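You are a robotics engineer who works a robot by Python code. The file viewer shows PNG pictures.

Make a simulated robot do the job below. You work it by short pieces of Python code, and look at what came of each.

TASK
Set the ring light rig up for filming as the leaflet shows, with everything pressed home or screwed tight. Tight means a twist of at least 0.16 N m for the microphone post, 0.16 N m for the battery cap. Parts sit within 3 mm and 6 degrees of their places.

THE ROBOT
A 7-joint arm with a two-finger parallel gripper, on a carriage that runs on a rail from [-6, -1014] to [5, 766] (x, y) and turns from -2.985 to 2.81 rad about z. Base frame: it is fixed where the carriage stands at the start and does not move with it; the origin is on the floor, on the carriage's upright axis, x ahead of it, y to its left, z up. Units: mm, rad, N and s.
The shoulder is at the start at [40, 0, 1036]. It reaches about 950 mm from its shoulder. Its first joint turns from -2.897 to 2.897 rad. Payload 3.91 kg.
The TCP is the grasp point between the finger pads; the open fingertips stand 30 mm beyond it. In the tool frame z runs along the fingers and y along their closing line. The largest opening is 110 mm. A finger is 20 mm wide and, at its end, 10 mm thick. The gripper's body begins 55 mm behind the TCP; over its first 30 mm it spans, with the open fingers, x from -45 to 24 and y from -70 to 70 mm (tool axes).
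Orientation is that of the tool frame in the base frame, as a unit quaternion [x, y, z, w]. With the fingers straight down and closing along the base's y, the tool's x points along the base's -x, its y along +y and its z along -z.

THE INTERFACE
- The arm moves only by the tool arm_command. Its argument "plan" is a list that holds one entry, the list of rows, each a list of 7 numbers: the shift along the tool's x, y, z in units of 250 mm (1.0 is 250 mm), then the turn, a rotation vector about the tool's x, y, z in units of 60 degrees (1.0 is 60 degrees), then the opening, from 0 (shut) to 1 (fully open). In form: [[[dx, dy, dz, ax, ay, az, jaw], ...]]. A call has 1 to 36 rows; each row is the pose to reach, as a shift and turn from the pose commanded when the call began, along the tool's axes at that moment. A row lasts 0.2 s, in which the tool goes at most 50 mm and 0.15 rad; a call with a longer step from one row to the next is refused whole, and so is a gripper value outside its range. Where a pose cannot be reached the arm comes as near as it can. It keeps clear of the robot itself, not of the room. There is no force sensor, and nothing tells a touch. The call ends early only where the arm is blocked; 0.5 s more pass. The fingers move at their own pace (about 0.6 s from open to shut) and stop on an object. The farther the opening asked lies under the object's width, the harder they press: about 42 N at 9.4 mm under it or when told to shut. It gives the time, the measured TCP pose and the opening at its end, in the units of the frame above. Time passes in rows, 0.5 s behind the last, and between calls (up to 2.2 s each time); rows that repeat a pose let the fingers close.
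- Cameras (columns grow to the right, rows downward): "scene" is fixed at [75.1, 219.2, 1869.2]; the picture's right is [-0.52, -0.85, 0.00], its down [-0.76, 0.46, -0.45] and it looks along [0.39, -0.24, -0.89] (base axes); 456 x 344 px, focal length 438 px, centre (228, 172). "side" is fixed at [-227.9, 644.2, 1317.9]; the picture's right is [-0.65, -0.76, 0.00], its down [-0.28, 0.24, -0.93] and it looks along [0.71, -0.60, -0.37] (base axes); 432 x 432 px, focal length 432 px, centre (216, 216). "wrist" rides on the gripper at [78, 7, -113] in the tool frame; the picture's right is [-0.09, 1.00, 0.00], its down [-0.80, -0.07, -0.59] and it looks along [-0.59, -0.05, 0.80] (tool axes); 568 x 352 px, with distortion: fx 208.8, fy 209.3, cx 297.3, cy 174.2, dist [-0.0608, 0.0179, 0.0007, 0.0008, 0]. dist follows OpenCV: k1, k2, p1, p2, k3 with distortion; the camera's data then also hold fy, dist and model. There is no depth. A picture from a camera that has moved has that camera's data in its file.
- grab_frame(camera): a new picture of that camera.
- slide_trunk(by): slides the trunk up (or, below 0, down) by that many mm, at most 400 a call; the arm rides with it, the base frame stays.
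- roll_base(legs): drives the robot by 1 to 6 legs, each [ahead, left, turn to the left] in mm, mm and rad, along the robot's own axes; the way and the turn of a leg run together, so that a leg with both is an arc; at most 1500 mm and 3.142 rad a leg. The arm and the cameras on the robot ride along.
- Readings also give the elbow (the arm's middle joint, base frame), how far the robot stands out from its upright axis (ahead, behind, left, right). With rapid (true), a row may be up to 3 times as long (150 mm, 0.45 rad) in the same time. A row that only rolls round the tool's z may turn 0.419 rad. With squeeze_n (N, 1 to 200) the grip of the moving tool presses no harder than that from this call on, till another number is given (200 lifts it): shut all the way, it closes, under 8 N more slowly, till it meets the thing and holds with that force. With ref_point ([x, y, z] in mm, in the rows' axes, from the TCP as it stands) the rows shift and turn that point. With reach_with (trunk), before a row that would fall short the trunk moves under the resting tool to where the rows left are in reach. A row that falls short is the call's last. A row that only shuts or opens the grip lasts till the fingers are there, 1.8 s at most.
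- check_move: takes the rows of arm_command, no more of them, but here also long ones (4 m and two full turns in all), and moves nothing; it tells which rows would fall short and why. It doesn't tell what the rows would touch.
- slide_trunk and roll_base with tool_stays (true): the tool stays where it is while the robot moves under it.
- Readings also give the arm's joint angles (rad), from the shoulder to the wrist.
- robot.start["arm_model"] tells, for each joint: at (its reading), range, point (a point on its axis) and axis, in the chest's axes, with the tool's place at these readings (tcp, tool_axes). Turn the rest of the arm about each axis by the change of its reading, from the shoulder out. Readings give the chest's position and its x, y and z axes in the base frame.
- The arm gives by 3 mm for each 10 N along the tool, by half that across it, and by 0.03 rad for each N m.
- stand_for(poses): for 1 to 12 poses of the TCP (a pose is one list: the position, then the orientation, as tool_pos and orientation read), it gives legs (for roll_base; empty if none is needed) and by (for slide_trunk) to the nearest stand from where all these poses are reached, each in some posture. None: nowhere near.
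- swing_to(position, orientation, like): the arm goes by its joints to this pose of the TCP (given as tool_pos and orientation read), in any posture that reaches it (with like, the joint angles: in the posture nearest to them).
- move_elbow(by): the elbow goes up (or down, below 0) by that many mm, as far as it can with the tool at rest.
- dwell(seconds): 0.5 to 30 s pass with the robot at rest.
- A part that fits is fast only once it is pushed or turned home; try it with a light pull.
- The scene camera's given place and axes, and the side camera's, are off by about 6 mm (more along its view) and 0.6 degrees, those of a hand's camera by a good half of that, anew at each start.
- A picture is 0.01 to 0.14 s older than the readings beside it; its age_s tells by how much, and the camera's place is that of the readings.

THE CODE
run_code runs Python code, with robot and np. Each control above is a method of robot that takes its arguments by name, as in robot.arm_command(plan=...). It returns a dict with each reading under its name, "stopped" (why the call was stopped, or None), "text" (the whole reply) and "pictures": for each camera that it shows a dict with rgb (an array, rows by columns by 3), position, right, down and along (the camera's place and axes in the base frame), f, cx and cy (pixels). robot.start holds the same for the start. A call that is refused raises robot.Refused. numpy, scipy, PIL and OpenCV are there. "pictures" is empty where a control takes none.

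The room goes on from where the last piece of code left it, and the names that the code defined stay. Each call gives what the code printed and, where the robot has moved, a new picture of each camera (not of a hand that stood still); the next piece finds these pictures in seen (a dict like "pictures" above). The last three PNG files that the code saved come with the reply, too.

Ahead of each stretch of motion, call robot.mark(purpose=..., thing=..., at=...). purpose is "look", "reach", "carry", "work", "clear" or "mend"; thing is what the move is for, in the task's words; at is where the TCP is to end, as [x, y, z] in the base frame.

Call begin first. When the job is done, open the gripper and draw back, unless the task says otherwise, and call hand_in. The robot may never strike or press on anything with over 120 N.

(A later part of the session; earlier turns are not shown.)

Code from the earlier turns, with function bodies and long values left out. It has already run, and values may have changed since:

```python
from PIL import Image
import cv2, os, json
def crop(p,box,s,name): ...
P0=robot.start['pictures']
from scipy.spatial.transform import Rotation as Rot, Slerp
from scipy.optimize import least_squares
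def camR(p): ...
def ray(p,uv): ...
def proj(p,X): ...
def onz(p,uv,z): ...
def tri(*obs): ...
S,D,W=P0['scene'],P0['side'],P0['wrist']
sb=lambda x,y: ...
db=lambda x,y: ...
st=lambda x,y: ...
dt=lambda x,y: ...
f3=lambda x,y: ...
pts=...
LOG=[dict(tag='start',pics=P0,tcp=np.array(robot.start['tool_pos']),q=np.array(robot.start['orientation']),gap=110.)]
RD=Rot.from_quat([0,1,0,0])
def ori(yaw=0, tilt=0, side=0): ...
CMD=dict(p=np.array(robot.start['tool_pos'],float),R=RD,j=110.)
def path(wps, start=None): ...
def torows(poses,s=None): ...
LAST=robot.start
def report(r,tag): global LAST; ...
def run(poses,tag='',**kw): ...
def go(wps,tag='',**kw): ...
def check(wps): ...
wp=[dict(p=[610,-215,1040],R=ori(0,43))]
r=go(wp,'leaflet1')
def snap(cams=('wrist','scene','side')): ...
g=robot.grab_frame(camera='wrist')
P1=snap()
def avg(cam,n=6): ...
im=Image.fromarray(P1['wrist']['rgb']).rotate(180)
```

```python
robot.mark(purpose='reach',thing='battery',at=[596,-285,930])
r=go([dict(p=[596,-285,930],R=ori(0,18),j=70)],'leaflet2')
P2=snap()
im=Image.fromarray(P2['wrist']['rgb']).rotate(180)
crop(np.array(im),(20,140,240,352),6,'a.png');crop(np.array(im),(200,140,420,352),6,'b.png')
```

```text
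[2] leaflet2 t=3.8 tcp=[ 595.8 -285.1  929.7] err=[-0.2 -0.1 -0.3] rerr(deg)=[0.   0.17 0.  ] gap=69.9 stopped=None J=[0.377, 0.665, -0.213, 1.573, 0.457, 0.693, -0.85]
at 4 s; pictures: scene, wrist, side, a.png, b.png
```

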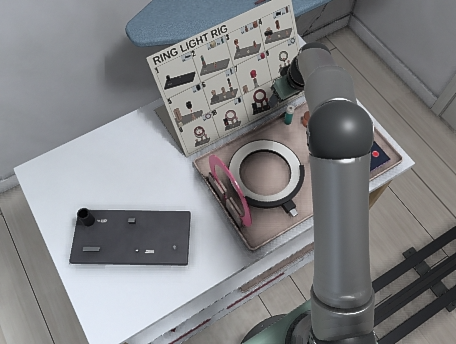

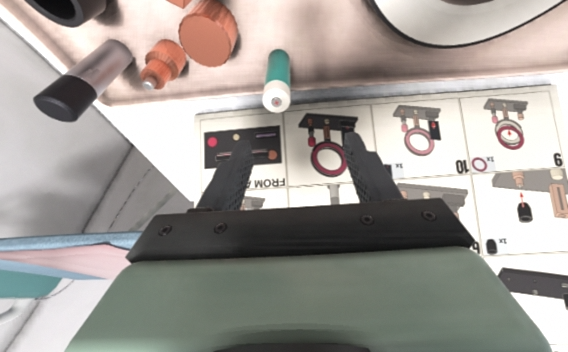

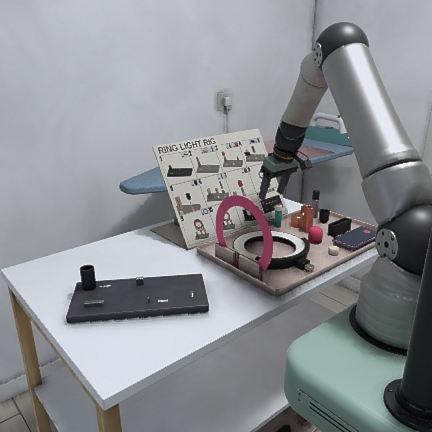

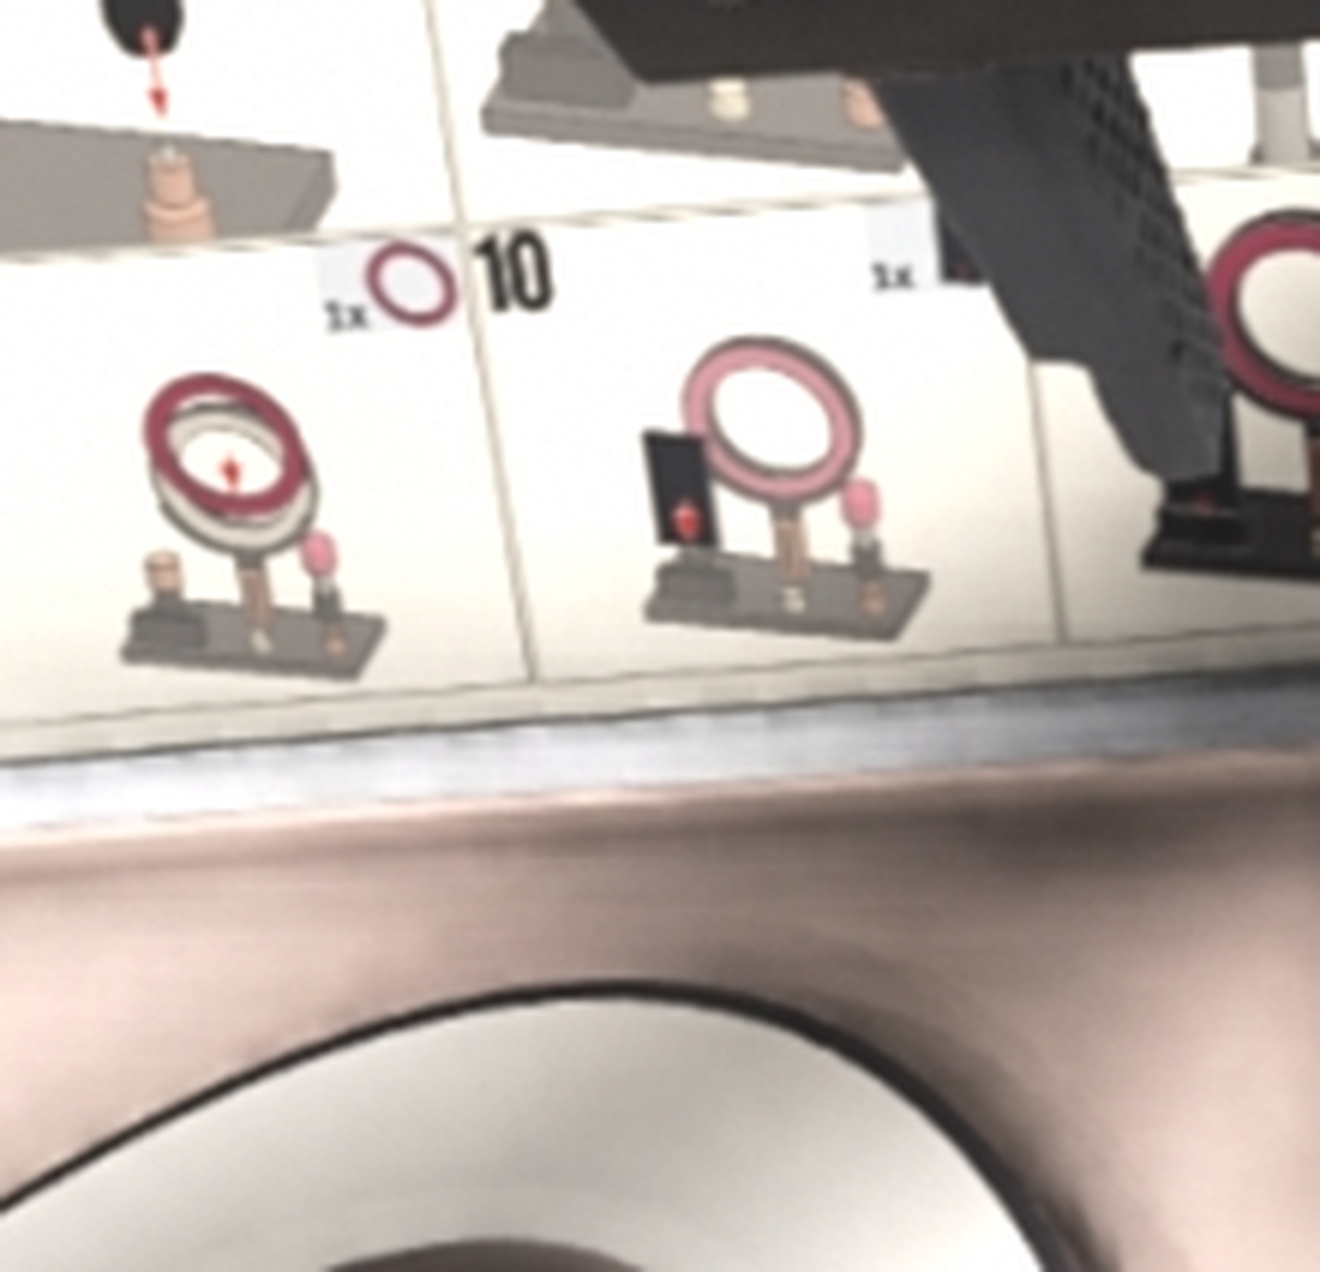

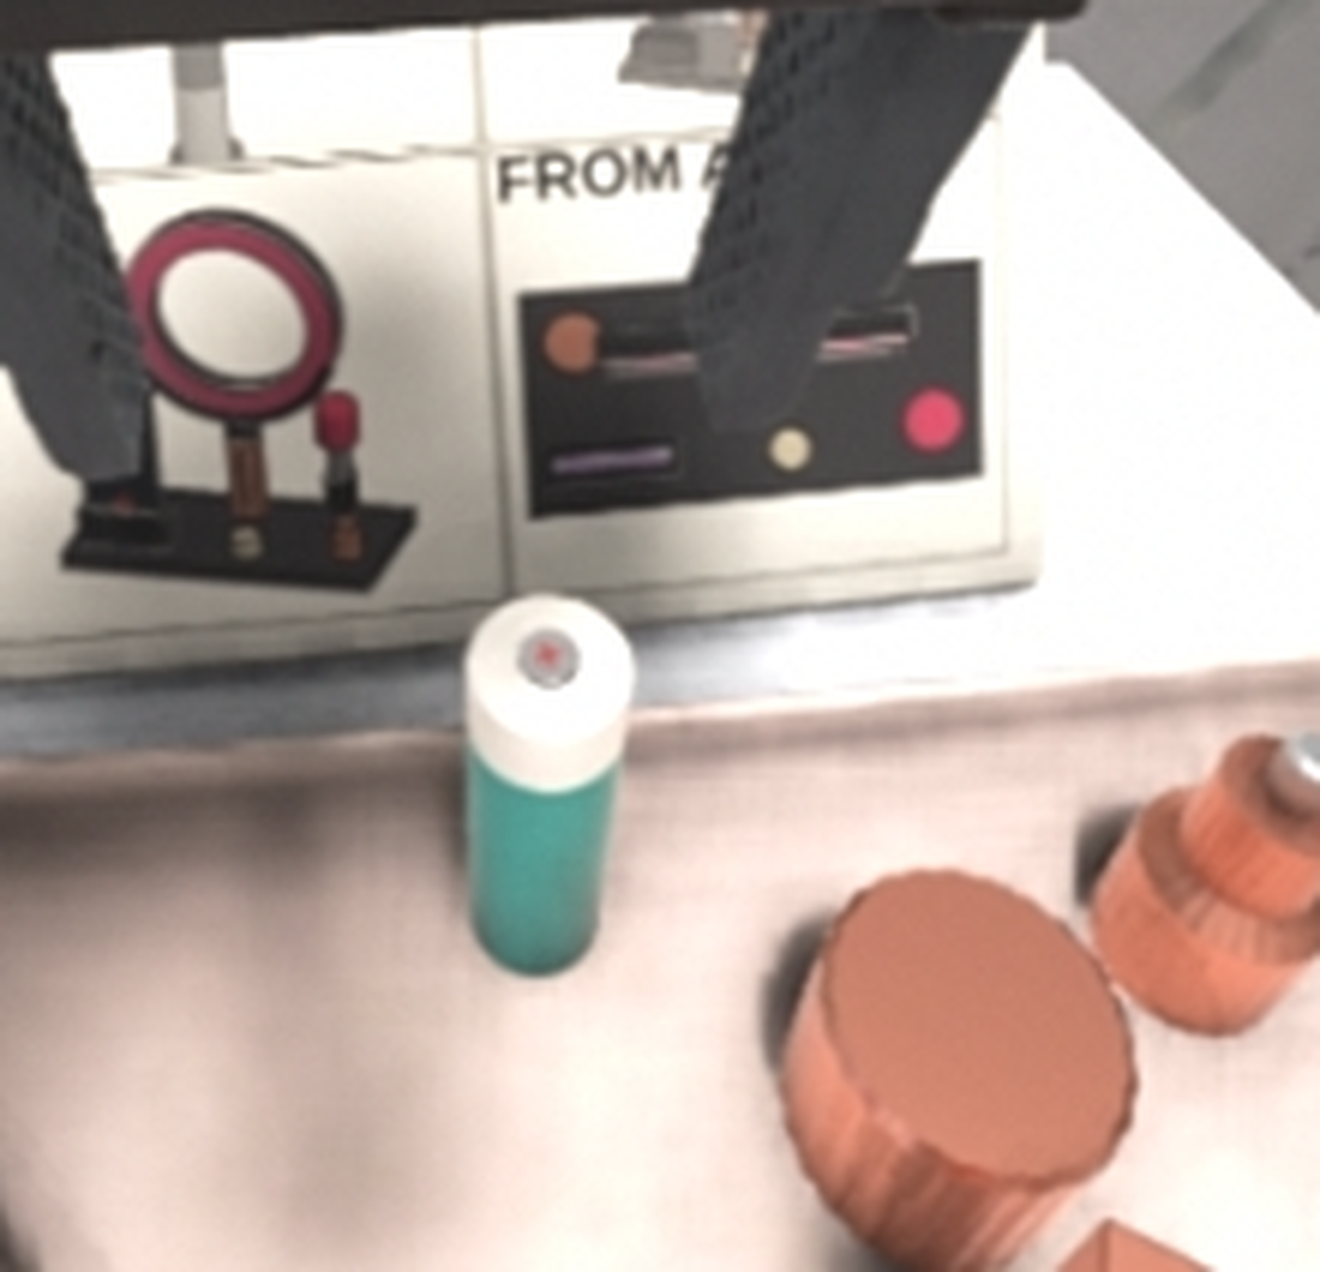

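```python
np.set_printoptions(precision=3,suppress=True,linewidth=160)
for L in LOG:
    w=L['pics']['wrist'];R=Rot.from_quat(L['q'])
    print(L['q'],R.inv().apply(w['position']-L['tcp']), (R.inv()*Rot.from_matrix(camR(w).T)).as_rotvec(degrees=True), w['position'])
def zoom(p,c,h,s,name=None,marks=None,gain=None,grid=True):
    # crop about c with half size h; ticks are in continuous pixel coordinates
    rgb=p['rgb'] if isinstance(p,dict) else p
    hx,hy=(h,h) if np.isscalar(h) else h
    x0,y0=int(round(c[0]-hx)),int(round(c[1]-hy))
    a=rgb if gain is None else (255*(rgb/255.)**gain).astype(np.uint8)
    im=np.array(Image.fromarray(a).crop((x0,y0,x0+2*hx,y0+2*hy)).resize((2*hx*s,2*hy*s),Image.BICUBIC))
    st_=10 if s>=5 else 20
    if grid:
      for x in range(x0-x0%st_+st_,x0+2*hx,st_):
        cv2.line(im,((x-x0)*s,0),((x-x0)*s,8),(255,255,0),1);cv2.putText(im,str(x),((x-x0)*s-12,20),0,0.38,(0,120,255),1)
      for y in range(y0-y0%st_+st_,y0+2*hy,st_):
        cv2.line(im,(0,(y-y0)*s),(8,(y-y0)*s),(255,255,0),1);cv2.putText(im,str(y),(10,(y-y0)*s+4),0,0.38,(0,120,255),1)
    for k,m in enumerate(marks or []):
        col=[(0,255,0),(255,0,0),(0,200,255),(255,0,255),(255,255,0)][k%5]
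        for u,v in np.atleast_2d(m): cv2.circle(im,(int((u-x0)*s),int((v-y0)*s)),1,col,-1)
    if name: Image.fromarray(im).save(name)
    return im
wr=lambda x,y,x0,y0=140,s=6:(568-(x0+x/s),352-(y0+y/s))
print(wr(548,657,200), tri((P2['wrist'],wr(548,657,200)),(S,st(528,167)),(D,dt(531,150))))
zoom(P2['wrist'],(290,165),(110,50),6,'a.png',gain=0.6)
zoom(P0['wrist'],(290,165),(140,50),5,'b.png',gain=0.6)
```

```text
[0. 1. 0. 0.] [  77.8    6.6 -111.9] [-27.559 -30.094  91.495] [ 137.1 -381.8 1174.9]
[ 0.001  0.931 -0.001  0.365] [  78.518    5.22  -112.291] [-27.76  -30.207  91.545] [ 476.7 -209.5 1068. ]
[0.    0.988 0.    0.155] [  78.248    5.1   -112.045] [-27.684 -30.204  91.58 ] [ 487.  -280.  1012.4]
(276.6666666666667, 102.5) (array([ 593.75 , -303.053,  859.165]), [0.72, 0.29, 0.08])
at 4 s; pictures: a.png, b.png
```

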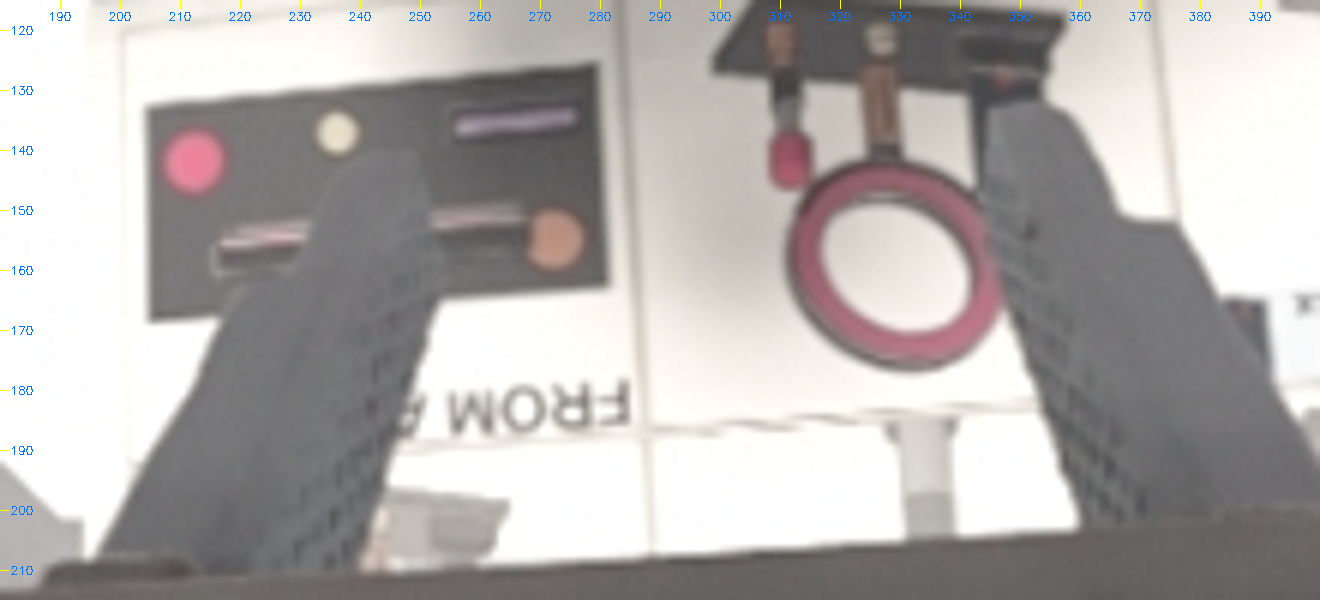

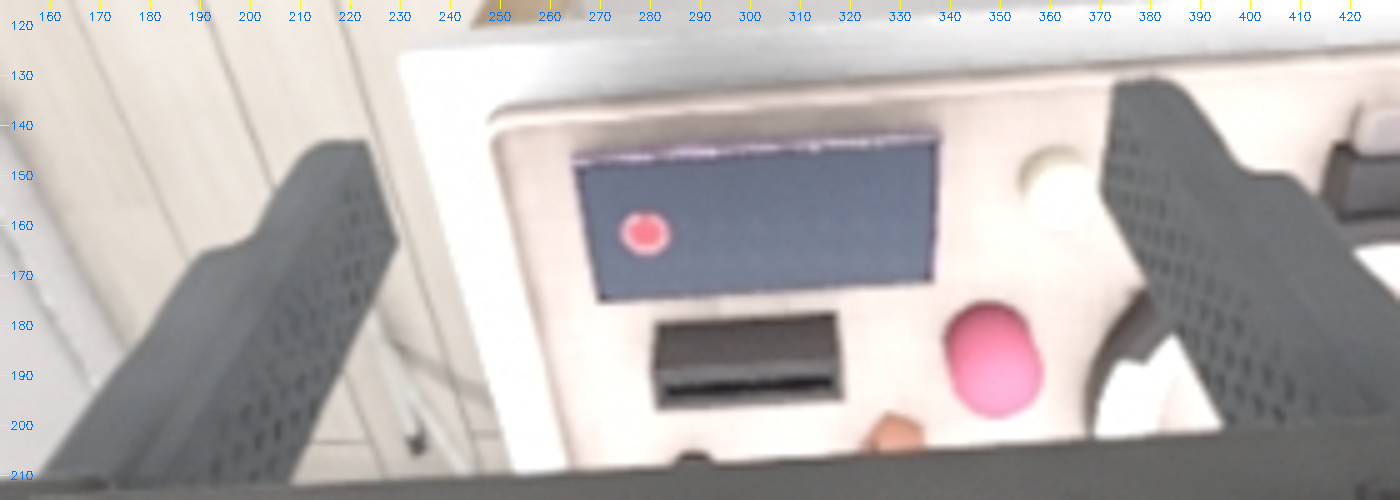

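```python
Rct0=Rot.from_rotvec([-27.68,-30.17,91.54],degrees=True)
tc0=np.array([78.2,5.9,-112.3])
def camtool(t=tc0,R=Rct0):
    M=R.as_matrix();return dict(W,position=t,right=M[:,0],down=M[:,1],along=M[:,2])
CT=camtool()
for g in (55,35):
  for sy in(-1,1):
    print(g,sy,proj(CT,[[10,sy*g,30],[-10,sy*g,30],[10,sy*(g+10),30]]).ravel())
a=zoom(P0['wrist'],(215,160),25,12,gain=0.6);b=zoom(P0['wrist'],(385,150),25,12,gain=0.6)
c=zoom(P1['wrist'],(215,160),25,12,gain=0.6);d=zoom(P1['wrist'],(385,150),25,12,gain=0.6)
Image.fromarray(np.vstack([np.hstack([a,b]),np.hstack([c,d])])).save('a.png')
```

```text
55 -1 [225.635 140.42  232.611 162.285 213.094 141.561]
55 1 [371.775 128.43  368.821 151.883 385.357 127.436]
35 -1 [251.224 138.143 256.543 160.385 238.348 139.28 ]
35 1 [344.598 130.476 343.533 153.739 358.183 129.444]
at 4 s; pictures: a.png
```

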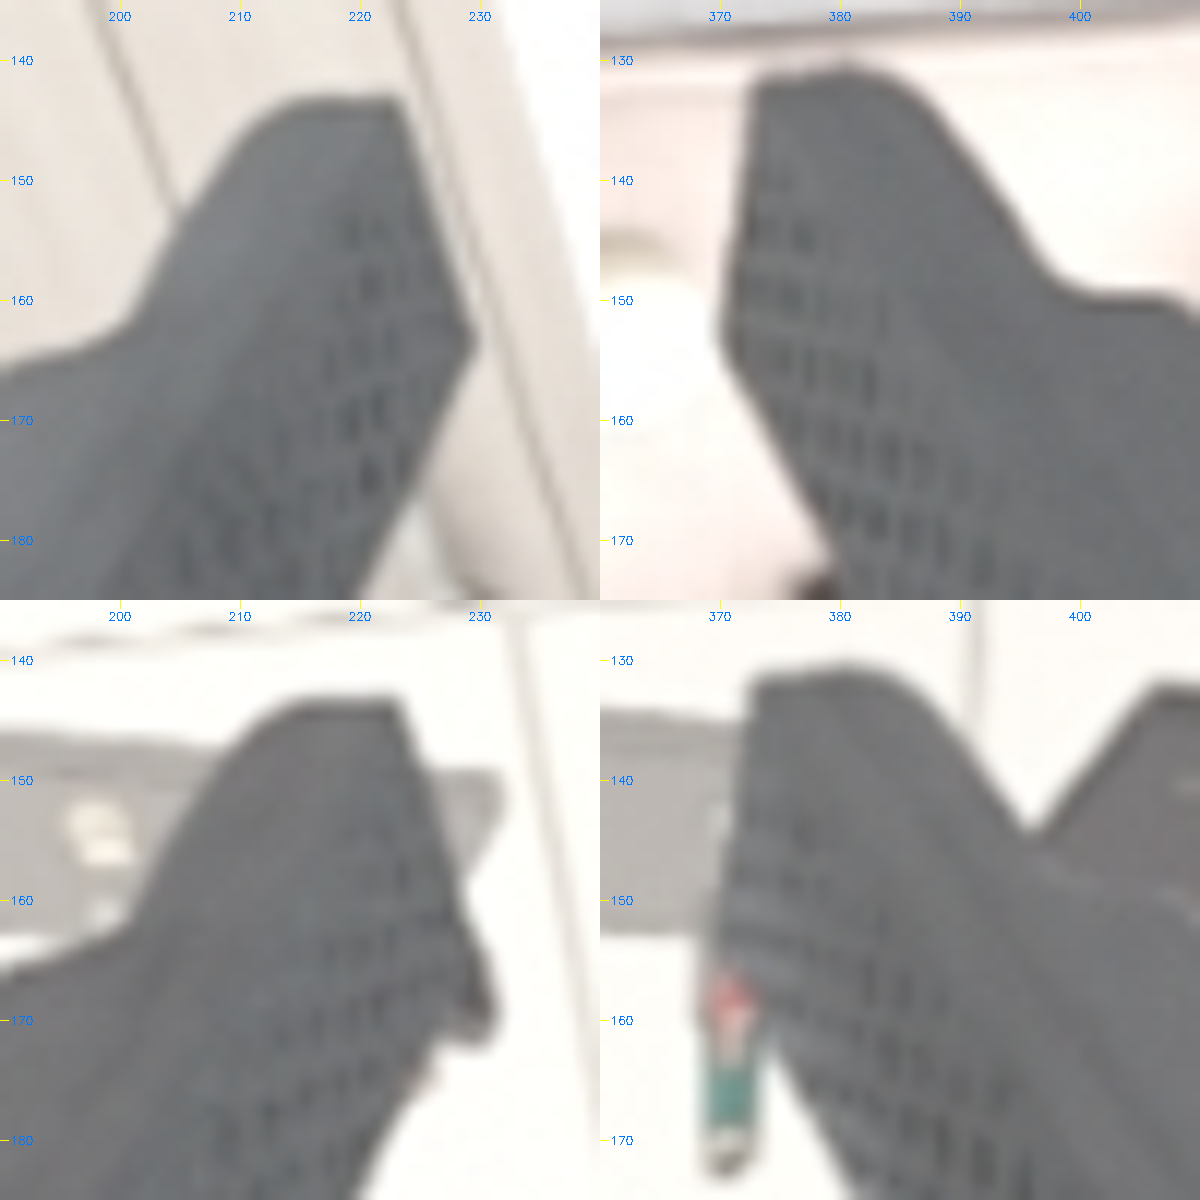

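```python
robot.mark(purpose='reach',thing='battery',at=[594,-303,903])
r=go([dict(p=[594,-303,903],R=ori(0,0),j=40)],'batt hover')
P3=snap()
zoom(P3['wrist'],(284,110),(180,110),4,'a.png',gain=0.8)
```

```text
[3] batt hover t=4.8 tcp=[ 594.3 -303.1  903.5] err=[ 0.3 -0.1  0.5] rerr(deg)=[ 0.229 -0.     0.115] gap=39.8 stopped=None J=[0.309, 0.853, -0.33, 1.292, 0.286, 1.047, -0.677]
at 5 s; pictures: scene, wrist, side, a.png
```

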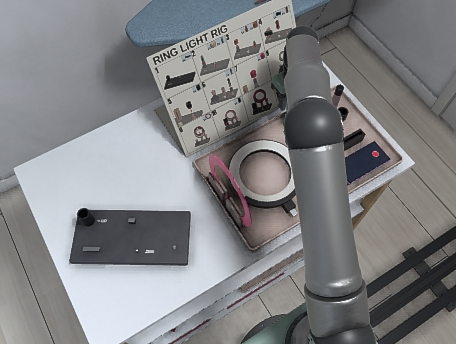

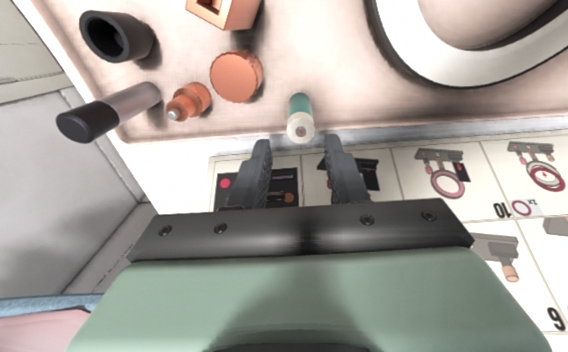

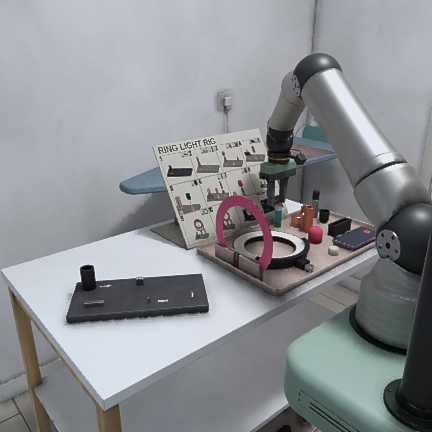

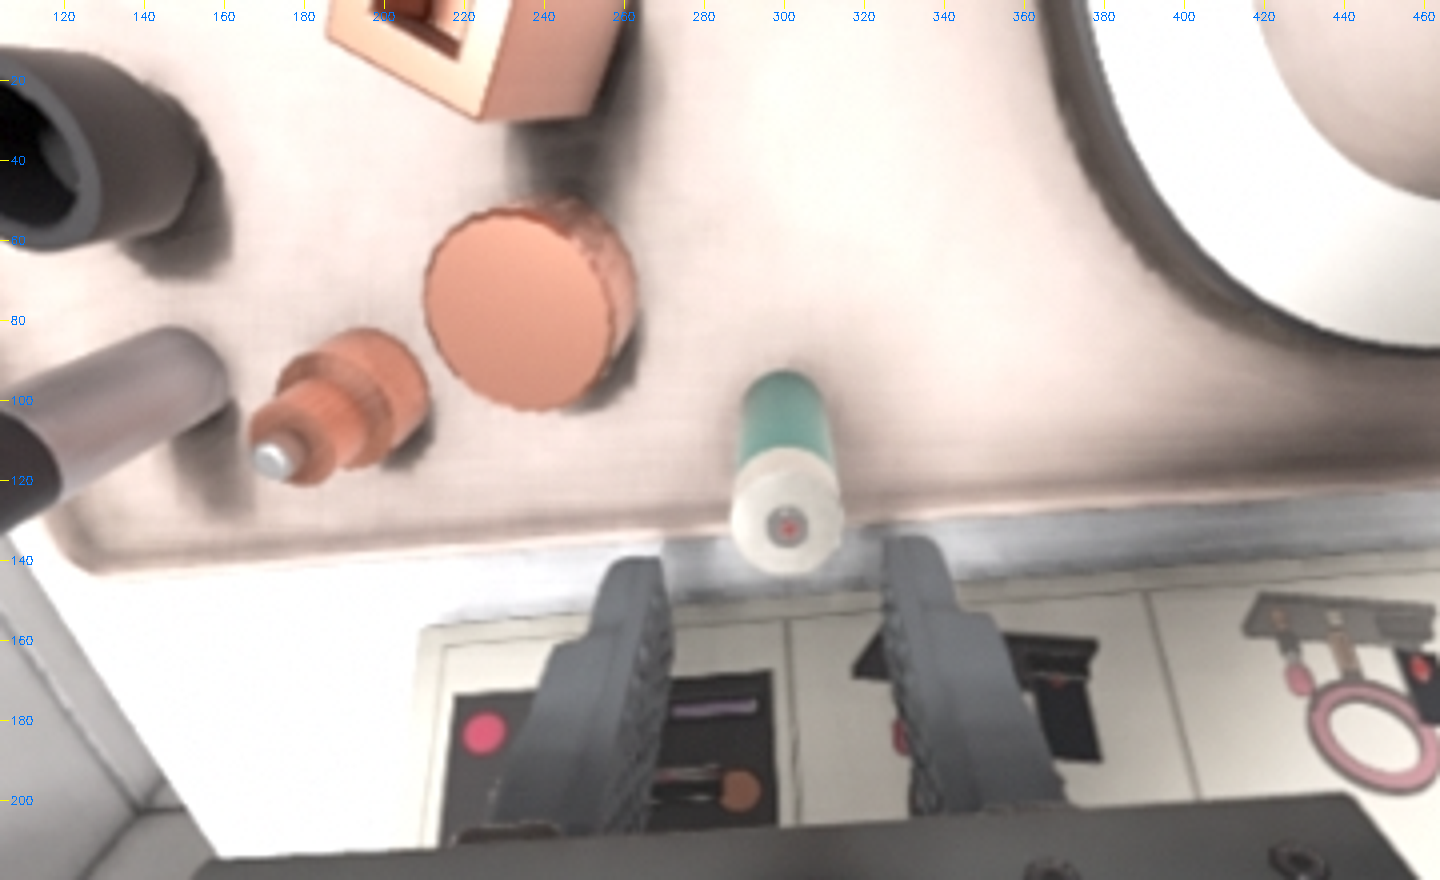

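```python
for L in LOG:
    w=L['pics']['wrist'];R=Rot.from_quat(L['q'])
    c=L.get('cmd',dict(p=L['tcp'],R=R))
    print(R.inv().apply(w['position']-L['tcp']), (R.inv()*Rot.from_matrix(camR(w).T)).as_rotvec(degrees=True),'| cmd',c['R'].inv().apply(w['position']-c['p']), (c['R'].inv()*Rot.from_matrix(camR(w).T)).as_rotvec(degrees=True))
LO=np.array([650.3,3.1,785.]);Lu=np.array([0.,-1,0]);Lv=np.array([0.49,0.0,0.872]);Lv/=np.linalg.norm(Lv)
def rect(p,O,u,v,ur,vr,s=1.):
    us=np.arange(ur[0],ur[1],1/s);vs=np.arange(vr[1],vr[0],-1/s)
    U,V=np.meshgrid(us,vs);X=O+U[...,None]*u+V[...,None]*v
    uv=proj(p,X.reshape(-1,3)).reshape(U.shape+(2,)).astype(np.float32)-0.5
    return cv2.remap(p['rgb'],uv[...,0],uv[...,1],cv2.INTER_CUBIC),X,uv+0.5
views={'S':S,'D':D,'1':P1['wrist'],'2':P2['wrist'],'3':P3['wrist']}
RE={k:rect(p,LO,Lu,Lv,(-10,440),(-10,315),1.) for k,p in views.items()}
ims=[RE[k][0] for k in views]
Image.fromarray(np.vstack([np.hstack(ims[:3]),np.hstack(ims[3:]+[ims[0]*0])])).save('a.png')
```

```text
[  77.8    6.6 -111.9] [-27.559 -30.094  91.495] | cmd [  77.8    6.6 -111.9] [-27.559 -30.094  91.495]
[  78.518    5.22  -112.291] [-27.76  -30.207  91.545] | cmd [  78.393    5.5   -111.388] [-27.484 -30.203  91.589]
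[  78.248    5.1   -112.045] [-27.684 -30.204  91.58 ] | cmd [  78.202    5.    -112.05 ] [-27.546 -30.077  91.608]
[  78.686    7.108 -112.573] [-27.607 -30.128  91.535] | cmd [  78.4    6.4 -113.1] [-27.801 -29.913  91.502]
at 5 s; pictures: a.png
```

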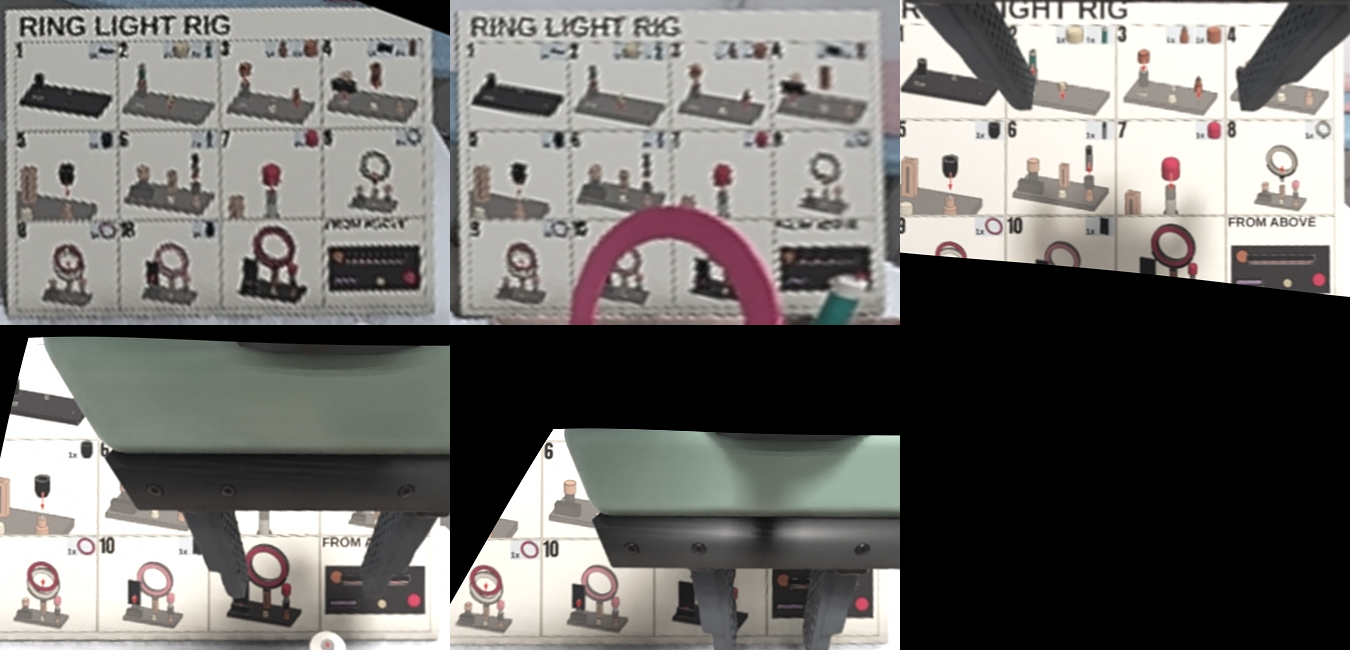

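```python
# masks in the wrist picture: gripper parts
def wmask(gap):
    m=np.ones((352,568),np.uint8)
    cv2.fillPoly(m,[np.array([[60,352],[118,250],[140,206],[460,192],[480,245],[556,352]])],0)
    for sy in(-1,1):
        pts=proj(CT,[[x,sy*(gap/2+y),z] for x in(-14,12) for y,z in((-3,32),(13,32),(24,8),(30,-55),(-3,-55))])
        cv2.fillConvexPoly(m,cv2.convexHull(pts.astype(np.int32)),0)
    return m
# per-view homography to the first (scene) rectification by ECC on high-passed pictures
def hp(im,s1=1.0,s2=7):
    g=cv2.cvtColor(im,cv2.COLOR_RGB2GRAY).astype(np.float32)+10
    g=np.log(g);return cv2.GaussianBlur(g,(0,0),s1)-cv2.GaussianBlur(g,(0,0),s2)
gaps={'1':110,'2':70,'3':40}
def vmask(k,uv):
    p=views[k];m=wmask(gaps[k]) if k in gaps else np.ones(p['rgb'].shape[:2],np.uint8)
    return cv2.remap(m,uv[...,0],uv[...,1],cv2.INTER_NEAREST)
# rough hand matches in the rectified pictures (S coordinates -> view coordinates)
rough={'D':[[(24,50),(23,51)],[(412,279),(411,282)],[(272,175),(272,175)],[(376,163),(375,166)],[(68,260),(72,263)]],
'1':[[(67,173),(50,163)],[(412,279),(418,280)],[(272,175),(271,168)],[(376,163),(381,160)],[(297,97),(298,88)],[(245,70),(243,57)]],
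'2':[[(67,173),(42,162)],[(412,279),(414,277)],[(174,260),(156,255)],[(272,246),(267,241)],[(104,232),(87,221)]],
'3':[[(412,279),(412,279)],[(174,260),(150,258)],[(104,232),(80,224)],[(68,260),(36,256)],[(185,285),(165,284)]]}
H={'S':np.eye(3)}
for k,m in rough.items():
    m=np.array(m,np.float32);A,_=cv2.estimateAffine2D(m[:,0],m[:,1],method=cv2.LMEDS);H[k]=np.vstack([A,[0,0,1]])
def warped(k):
    im,X,uv=RE[k];sz=(450,325)
    f=lambda a,i=cv2.INTER_CUBIC:cv2.warpPerspective(a,H[k],sz,flags=i|cv2.WARP_INVERSE_MAP)
    return f(im),f(vmask(k,uv),cv2.INTER_NEAREST)
for k in 'D123':
    im,X,uv=RE[k];m=cv2.erode(vmask(k,uv),np.ones((9,9)))
    if k=='D': m[200:,115:]=0
    if k=='2': m[300:,300:350]=0
    for s in(3,1.8):
        cc,Hk=cv2.findTransformECC(hp(RE['S'][0],s*0.7,9),hp(im,s,9),H[k].astype(np.float32),cv2.MOTION_HOMOGRAPHY,(3,100,1e-6),m,1);H[k]=Hk.astype(float)
    print(k,cc)
WP={k:warped(k) for k in views}
ims=[WP[k][0]*WP[k][1][...,None] for k in views]
Image.fromarray(np.vstack([np.hstack(ims[:3]),np.hstack(ims[3:]+[ims[0]*0])])).save('a.png')
```

```text
Traceback (most recent call last):
  File "code12", line 25, in <module>
    m=np.array(m,np.float32);A,_=cv2.estimateAffine2D(m[:,0],m[:,1],method=cv2.LMEDS);H[k]=np.vstack([A,[0,0,1]])
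                                 ~~~~~~~~~~~~~~~~~~~~^^^^^^^^^^^^^^^^^^^^^^^^^^^^^^^^
cv2.error: OpenCV(4.12.0) /io/opencv/modules/calib3d/src/ptsetreg.cpp:1022: error: (-215:Assertion failed) count >= 0 && to.checkVector(2) == count in function 'estimateAffine2D'
at 5 s; pictures: none, as the robot has not moved
```

```python
for k,m in rough.items():
    m=np.array(m,float);A=np.linalg.lstsq(np.c_[m[:,0],np.ones(len(m))],m[:,1],rcond=None)[0].T;H[k]=np.vstack([A,[0,0,1]])
def warped(k):
    im,X,uv=RE[k];sz=(450,325)
    f=lambda a,i=cv2.INTER_CUBIC:cv2.warpPerspective(a,H[k],sz,flags=i|cv2.WARP_INVERSE_MAP)
    return f(im),f(vmask(k,uv),cv2.INTER_NEAREST)
for k in 'D123':
    im,X,uv=RE[k];m=cv2.erode(vmask(k,uv),np.ones((9,9)))
    if k=='D': m[200:,115:]=0
    if k=='2': m[300:,300:350]=0
    for s in(3,1.8):
        cc,Hk=cv2.findTransformECC(hp(RE['S'][0],s*0.7,9),hp(im,s,9),H[k].astype(np.float32),cv2.MOTION_HOMOGRAPHY,(3,100,1e-6),m,1);H[k]=Hk.astype(float)
    print(k,cc)
WP={k:warped(k) for k in views}
ims=[WP[k][0]*WP[k][1][...,None] for k in views]
Image.fromarray(np.vstack([np.hstack(ims[:3]),np.hstack(ims[3:]+[ims[0]*0])])).save('a.png')
```

```text
Traceback (most recent call last):
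  File "code13", line 13, in <module>
    cc,Hk=cv2.findTransformECC(hp(RE['S'][0],s*0.7,9),hp(im,s,9),H[k].astype(np.float32),cv2.MOTION_HOMOGRAPHY,(3,100,1e-6),m,1);H[k]=Hk.astype(float)
          ~~~~~~~~~~~~~~~~~~~~^^^^^^^^^^^^^^^^^^^^^^^^^^^^^^^^^^^^^^^^^^^^^^^^^^^^^^^^^^^^^^^^^^^^^^^^^^^^^^^^^^^^^^^^^^^^^^^^^^
cv2.error: OpenCV(4.12.0) :-1: error: (-5:Bad argument) in function 'findTransformECC'
> Overload resolution failed:
>  - Layout of the output array warpMatrix is incompatible with cv::Mat
>  - findTransformECC() takes at most 6 arguments (7 given)
>  - Expected Ptr<cv::UMat> for argument 'warpMatrix'
>  - findTransformECC() takes at most 6 arguments (7 given)
at 5 s; pictures: none, as the robot has not moved
```

```python
for k in 'D123':
    im,X,uv=RE[k];m=cv2.erode(vmask(k,uv),np.ones((9,9)))
    if k=='D': m[200:,115:]=0
    if k=='2': m[300:,300:350]=0
    for s in(3,1.8):
        cc,Hk=cv2.findTransformECC(hp(RE['S'][0],s*0.7,9),hp(im,s,9),np.ascontiguousarray(H[k],np.float32),cv2.MOTION_HOMOGRAPHY,(3,100,1e-6),m,1);H[k]=Hk.astype(float)
    print(k,cc)
WP={k:warped(k) for k in views}
ims=[WP[k][0]*WP[k][1][...,None] for k in views]
Image.fromarray(np.vstack([np.hstack(ims[:3]),np.hstack(ims[3:]+[ims[0]*0])])).save('a.png')
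```

```text
D 0.8133492449513298
1 0.7228106504307905
2 0.5759713198486459
Traceback (most recent call last):
  File "code14", line 7, in <module>
    cc,Hk=cv2.findTransformECC(hp(RE['S'][0],s*0.7,9),hp(im,s,9),np.ascontiguousarray(H[k],np.float32),cv2.MOTION_HOMOGRAPHY,(3,100,1e-6),m,1);H[k]=Hk.astype(float)
          ~~~~~~~~~~~~~~~~~~~~^^^^^^^^^^^^^^^^^^^^^^^^^^^^^^^^^^^^^^^^^^^^^^^^^^^^^^^^^^^^^^^^^^^^^^^^^^^^^^^^^^^^^^^^^^^^^^^^^^^^^^^^^^^^^^^^
cv2.error: OpenCV(4.12.0) /io/opencv/modules/video/src/ecc.cpp:589: error: (-7:Iterations do not converge) The algorithm stopped before its convergence. The correlation is going to be minimized. Images may be uncorrelated or non-overlapped in function 'findTransformECC'
at 5 s; pictures: none, as the robot has not moved
```

```python
WP={k:warped(k) for k in views}
WP['D'][1][200:,115:]=0;WP['2'][1][300:,300:350]=0
G={k:hp(WP[k][0],1.0 if k in 'SD' else 1.5,8) for k in views}
def subpk(res):
    y,x=np.unravel_index(res.argmax(),res.shape)
    if x in(0,res.shape[1]-1) or y in(0,res.shape[0]-1): return None
    f=lambda a,b,c:0.5*(a-c)/(a-2*b+c)
    return x+f(*res[y,x-1:x+2]),y+f(*res[y-1:y+2,x]),res[y,x]
feats=[(150,98),(205,105),(245,72),(297,98),(270,105),(168,52),(285,50),(67,175),(104,140),(124,140),(225,140),(328,140),(310,140),(412,140),(147,178),(172,182),(198,165),(200,200),(272,176),(237,203),(376,164),(376,197),(104,232),(128,228),(345,226),(385,226),(68,262),(68,294),(174,260),(170,293),(152,272),(272,246),(292,272),(290,295),(342,255),(411,279),(383,283),(348,283),(22,230),(40,90),(90,105),(420,305),(322,305),(221,305)]
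OBS=[] # (point id, view id, uv, sigma)
vid={'S':'S','D':'D','1':1,'2':2,'3':3}
h=13;sr=5
def back(k,x,y):
    q=H[k]@[x,y,1];q=q[:2]/q[2]
    return proj(views[k],LO+(q[0]-10)*Lu+(315-q[1])*Lv)
for i,(x,y) in enumerate(feats):
    ok=[k for k in '213SD' if y+h+sr<325 and WP[k][1][y-h-2:y+h+3,x-h-2:x+h+3].all()]
    if len(ok)<2: continue
    t=G[ok[0]][y-h:y+h+1,x-h:x+h+1];o=[(ok[0],x,y,1)]
    for k in ok[1:]:
        m=subpk(cv2.matchTemplate(G[k][y-h-sr:y+h+sr+1,x-h-sr:x+h+sr+1],t,cv2.TM_CCOEFF_NORMED))
        if m and m[2]>0.75:o.append((k,x+m[0]-sr,y+m[1]-sr,m[2]))
    if len(o)>1:
        for k,a,b,c in o: OBS.append((f'L{i}',vid[k],back(k,a,b),0.3))
    print(i,[k for k,*_ in o],end='; ')
a=zoom(P3['wrist'],(298,140),(45,30),12,gain=0.7);b=zoom(P2['wrist'],(298,125),(45,30),12,gain=0.7)
Image.fromarray(np.vstack([a,b])).save('a.png')
```

```text
0 ['S', 'D']; 1 ['1', 'S', 'D']; 2 ['1', 'S', 'D']; 3 ['1', 'S', 'D']; 4 ['1', 'S', 'D']; 5 ['1', 'S', 'D']; 6 ['1', 'S', 'D']; 7 ['2']; 8 ['S', 'D']; 9 ['S', 'D']; 10 ['1', 'S', 'D']; 11 ['S', 'D']; 12 ['1', 'S', 'D']; 13 ['1', 'S', 'D']; 14 ['1', 'S', 'D']; 15 ['1', 'S', 'D']; 16 ['1', 'S', 'D']; 17 ['1', 'S']; 18 ['1', 'S', 'D']; 19 ['1', 'S']; 20 ['1', 'S', 'D']; 21 ['1', 'S']; 22 ['2']; 23 ['2']; 24 ['1', 'S']; 25 ['1', 'S']; 26 ['2', 'S', 'D']; 27 ['2', '3', 'S', 'D']; 29 ['2', '3', 'S']; 30 ['2', '3', 'S']; 31 ['1', 'S']; 32 ['2', 'S']; 34 ['1', 'S']; 38 ['S', 'D']; 39 ['S', 'D']; 40 ['S', 'D']; 43 ['2'];
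at 5 s; pictures: a.png
```

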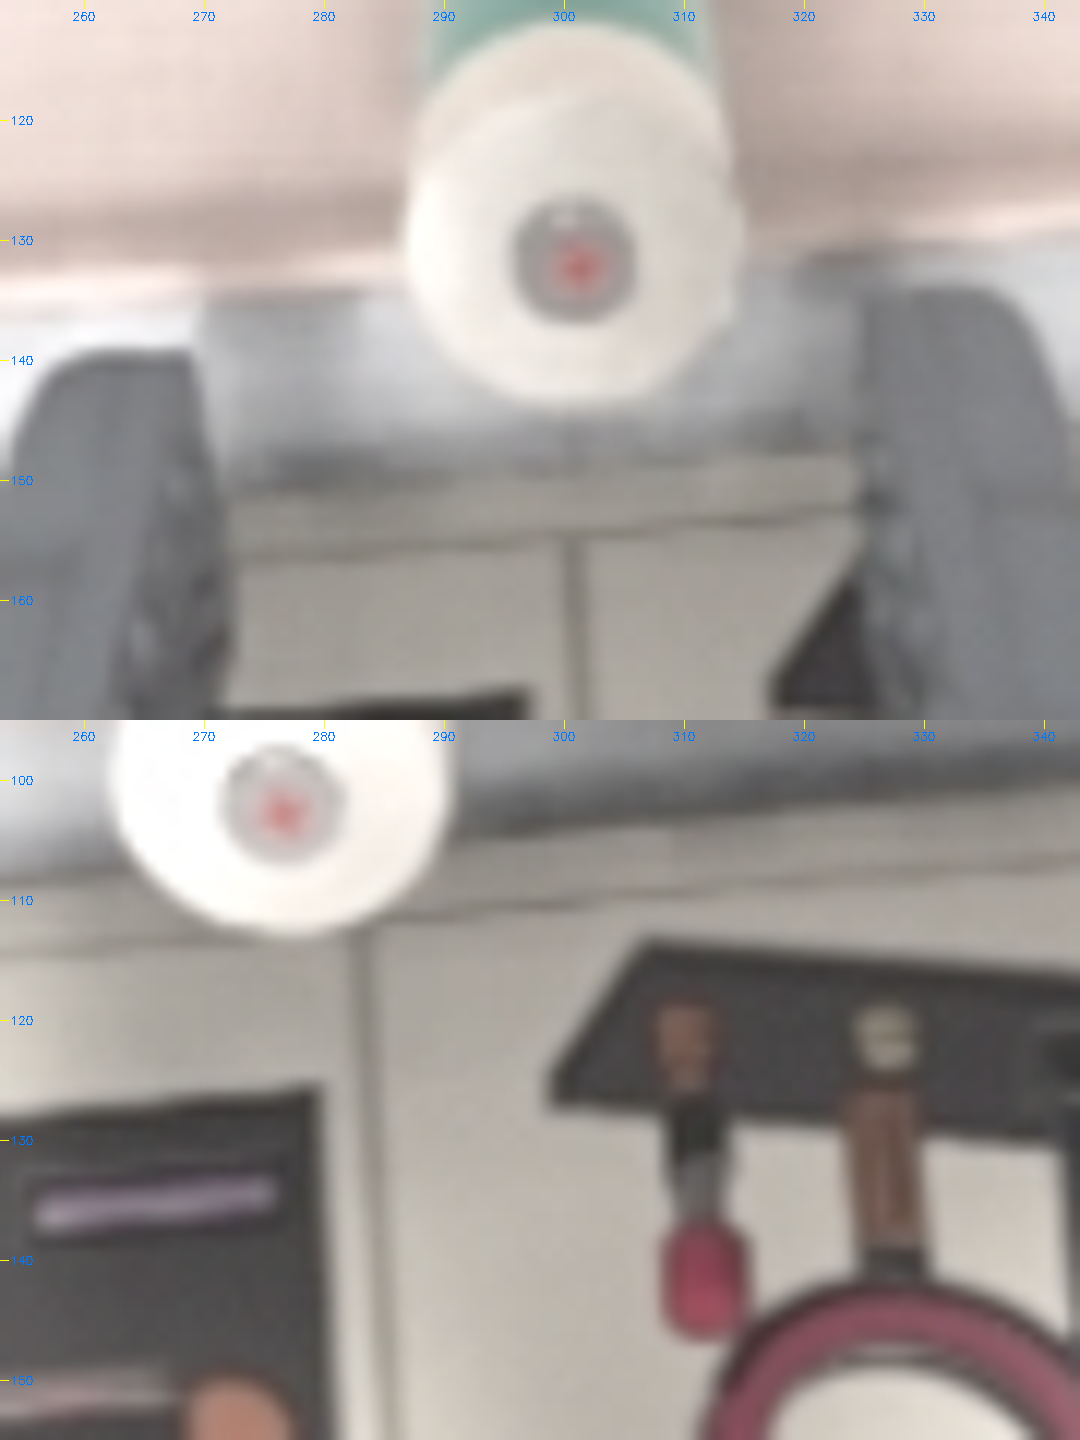

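```python
def add(name,*obs):
    global OBS
    OBS=[o for o in OBS if not(o[0]==name and o[1] in [x[0] for x in obs])]
    for o in obs: OBS.append((name,o[0],np.array(o[1],float),o[2] if len(o)>2 else 0.4))
add('plus',(3,(301.4,132.3),.25),(2,(276.6,102.7),.25),('S',st(528,167)),('D',dt(531,150),.7))
add('La',(3,(300.8,154.6)),(2,(283,112.2)))
add('Lb',(3,(297.2,167.3)),(2,(279.7,125.3)))
add('Lc',(3,(217.3,173.3)),(2,(204.3,132.8)))
add('Ld',(3,(225,183.2),.3),(2,(212.4,141.7),.3),(1,(137.7,13.7),.3))
add('Le',(3,(289,197.5)),(2,(272.2,154.8)),(1,(201.3,26.7)))
add('Lf',(2,(236.2,137.2),.3),(1,(161,6.7),.3))
add('reddot',(0,(279.1,161.6),.25),('S',st(952,394),.25),('D',dt(1060,308),.4))
for k in['tube top','tab','rail','pin','stud','plate FL','plate FR','plate BR','knob top','tray FL','pole top','cup top']: add(k,('S',pts[k][0],.5),('D',pts[k][1],.5))
FING=[([10,-55,30],(223.4,143.0)),([-10,-55,30],(230.0,163.6)),([10,55,30],(372.5,131.2)),([-10,55,30],(369.8,153.3)),([10,-35,30],(249.3,140.3)),([10,35,30],(344.8,132.7)),([10,-20,30],(269.2,139.0)),([10,20,30],(324.7,134.3)),([-10,-20,30],(272.8,160.5))]
def toolpose(i):
    L=LOG[i];w=L['pics']['wrist'];Rc=Rot.from_matrix(camR(w).T)*Rct0.inv();pc=w['position']-Rc.apply(tc0)
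    Rr=Rot.from_quat(L['q']);R=Rot.concatenate([Rc,Rr]).mean()
    return (L['tcp']+(w['position']-R.apply(tc0)))/2,R
def mk(base,t,R):
    M=R.as_matrix();return dict(base,position=np.array(t),right=M[:,0],down=M[:,1],along=M[:,2])
CAL=dict(he=np.zeros(6),S=np.zeros(6),D=np.zeros(6),v={})
def he(x): return tc0+x[:3],Rot.from_rotvec(x[3:],degrees=True)*Rct0
def cam(v,C=None,pics=None):
    C=C or CAL
    if v in('S','D'):
        b=S if v=='S' else D;x=C[v]
        if pics is not None: b=dict(b,rgb=pics['scene' if v=='S' else 'side']['rgb'])
        return mk(b,b['position']+x[:3],Rot.from_rotvec(x[3:],degrees=True)*Rot.from_matrix(camR(b).T))
    if v<0: v+=len(LOG)
    if 'tp' not in LOG[v]: LOG[v]['tp']=toolpose(v)
    p,R=LOG[v]['tp'];d=C['v'].get(v,np.zeros(6));p=p+d[:3];R=Rot.from_rotvec(d[3:],degrees=True)*R
    t,Rc=he(C['he']);return mk(LOG[v]['pics']['wrist'],p+R.apply(t),R*Rc)
PT={}
def BA(verbose=True,sp=0.4,sr=0.08):
    names=sorted({o[0] for o in OBS});names=[n for n in names if sum(o[0]==n for o in OBS)>1]
    ob=[o for o in OBS if o[0] in names];vs=sorted({o[1] for o in ob if not isinstance(o[1],str)})
    X0=np.array([tri(*[(cam(o[1]),o[2]) for o in ob if o[0]==n])[0] for n in names])
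    by={v:[o for o in ob if o[1]==v] for v in['S','D']+vs}
    idx={v:([names.index(o[0]) for o in b],np.array([o[2] for o in b]),np.array([o[3] for o in b])[:,None]) for v,b in by.items()}
    isL=np.array([n[0]=='L' for n in names]);FX=np.array([f[0] for f in FING],float);FU=np.array([f[1] for f in FING])
    nv=len(vs)
    def unpack(x):
        return dict(he=x[:6],S=x[6:12],D=x[12:18],v={v:x[24+6*i:30+6*i] for i,v in enumerate(vs)},fin=x[21:24]),x[18:21],x[24+6*nv:].reshape(-1,3)
    def res(x,split=False):
        C,pl,X=unpack(x);r={}
        for v,(ii,uv,sg) in idx.items(): r[v]=((proj(cam(v,C),X[ii])-uv)/sg).ravel()
        r['plane']=(X[isL,0]-(pl[0]+pl[1]*(X[isL,1]+200)/100+pl[2]*(X[isL,2]-900)/100))/0.2
        f=C['fin'];F=FX+np.c_[np.sign(FX[:,0])*f[0],np.sign(FX[:,1])*f[1],np.ones(len(FX))*f[2]]
        r['fing']=((proj(mk(W,*he(C['he'])),F)-FU)/0.25).ravel()
        r['prior']=np.r_[x[:3]/2.2,x[3:6]/0.25,x[6:9]/5,x[9:12]/0.4,x[12:15]/5,x[15:18]/0.4,f/[1,0.5,0.5],(x[24:24+6*nv].reshape(-1,6)/[sp,sp,sp,sr,sr,sr]).ravel()]
        return r if split else np.concatenate(list(r.values()))
    x0=np.r_[CAL['he'],CAL['S'],CAL['D'],700,0,55,0,0,0,np.concatenate([CAL['v'].get(v,np.zeros(6)) for v in vs]),X0.ravel()]
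    s=least_squares(res,x0,loss='soft_l1',f_scale=2,x_scale='jac',max_nfev=40)
    C,pl,X=unpack(s.x);CAL.update(C);PT.update(dict(zip(names,X)))
    sd=np.sqrt(np.diag(np.linalg.inv(s.jac.T@s.jac)))
    if verbose:
        print('he',C['he'],'sd',sd[:6]);print('S',C['S'],'D',C['D'],'plane',pl,'fin',C['fin'])
        print({k:round(float(np.sqrt(np.mean(v**2))),2) for k,v in res(s.x,True).items()})
        for v in vs: print(v,C['v'][v])
        for i,n in enumerate(names):
            if n[0]!='L':print(n,X[i],sd[24+6*nv+3*i:27+6*nv+3*i])
BA()
```

```text
he [ 0.218  0.588  1.969  0.033  0.032 -0.119] sd [0.523 0.417 0.618 0.13  0.17  0.092]
S [ 1.327  0.107  0.801  0.024  0.174 -0.339] D [-2.913 -2.69   3.768 -0.037 -0.421 -0.186] plane [688.759  -0.451  58.056] fin [-0.505  0.615 -0.324]
{'S': 0.29, 'D': 0.32, 0: 0.2, 1: 0.15, 2: 0.58, 3: 0.44, 'plane': 0.08, 'fing': 0.71, 'prior': 0.51}
0 [ 0.036  0.08   0.01   0.013 -0.007  0.01 ]
1 [-0.067  0.031 -0.079  0.034  0.01  -0.022]
2 [-0.284  0.152 -0.36  -0.06   0.019  0.008]
3 [ 0.334 -0.257  0.416  0.013 -0.026  0.016]
cup top [ 510.958 -434.354  844.561] [2.117 2.678 2.863]
knob top [ 357.193 -268.933  822.641] [1.707 2.198 2.75 ]
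pin [459.769 242.251 829.554] [2.026 1.805 2.434]
plate BR [484.519  78.095 815.631] [1.954 1.721 2.434]
plate FL [520.458 395.467 820.8  ] [2.33  2.033 2.534]
plate FR [367.562 152.986 819.529] [1.849 1.821 2.525]
plus [ 581.908 -298.886  873.872] [0.907 0.344 1.456]
pole top [ 499.157 -338.799  883.499] [2.001 2.381 2.589]
rail [521.381 335.63  828.606] [2.239 1.925 2.465]
reddot [ 362.996 -437.827  818.722] [1.177 1.016 2.047]
stud [420.049 158.276 828.708] [1.903 1.775 2.449]
tab [534.087 217.894 835.211] [2.128 1.771 2.387]
tray FL [314.555  -0.375 816.539] [1.678 1.815 2.604]
tube top [597.547 311.197 869.688] [2.327 1.889 2.359]
at 5 s; pictures: none, as the robot has not moved
```

```python
robot.mark(purpose='reach',thing='battery',at=[582,-299,889])
r=go([dict(p=[582,-299,889],v=8)],'batt pre')
P4=snap()
a=zoom(P4['wrist'],(298,150),(45,40),12,'a.png',gain=0.7,marks=[proj(cam(-1),PT['plus'])])
```

```text
[4] batt pre t=5.6 tcp=[ 581.2 -297.4  888.7] err=[-0.8  1.6 -0.3] rerr(deg)=[ 0.229 -0.115  0.115] gap=39.8 stopped=None J=[0.305, 0.836, -0.323, 1.37, 0.291, 0.983, -0.693]
at 6 s; pictures: scene, wrist, side, a.png
```

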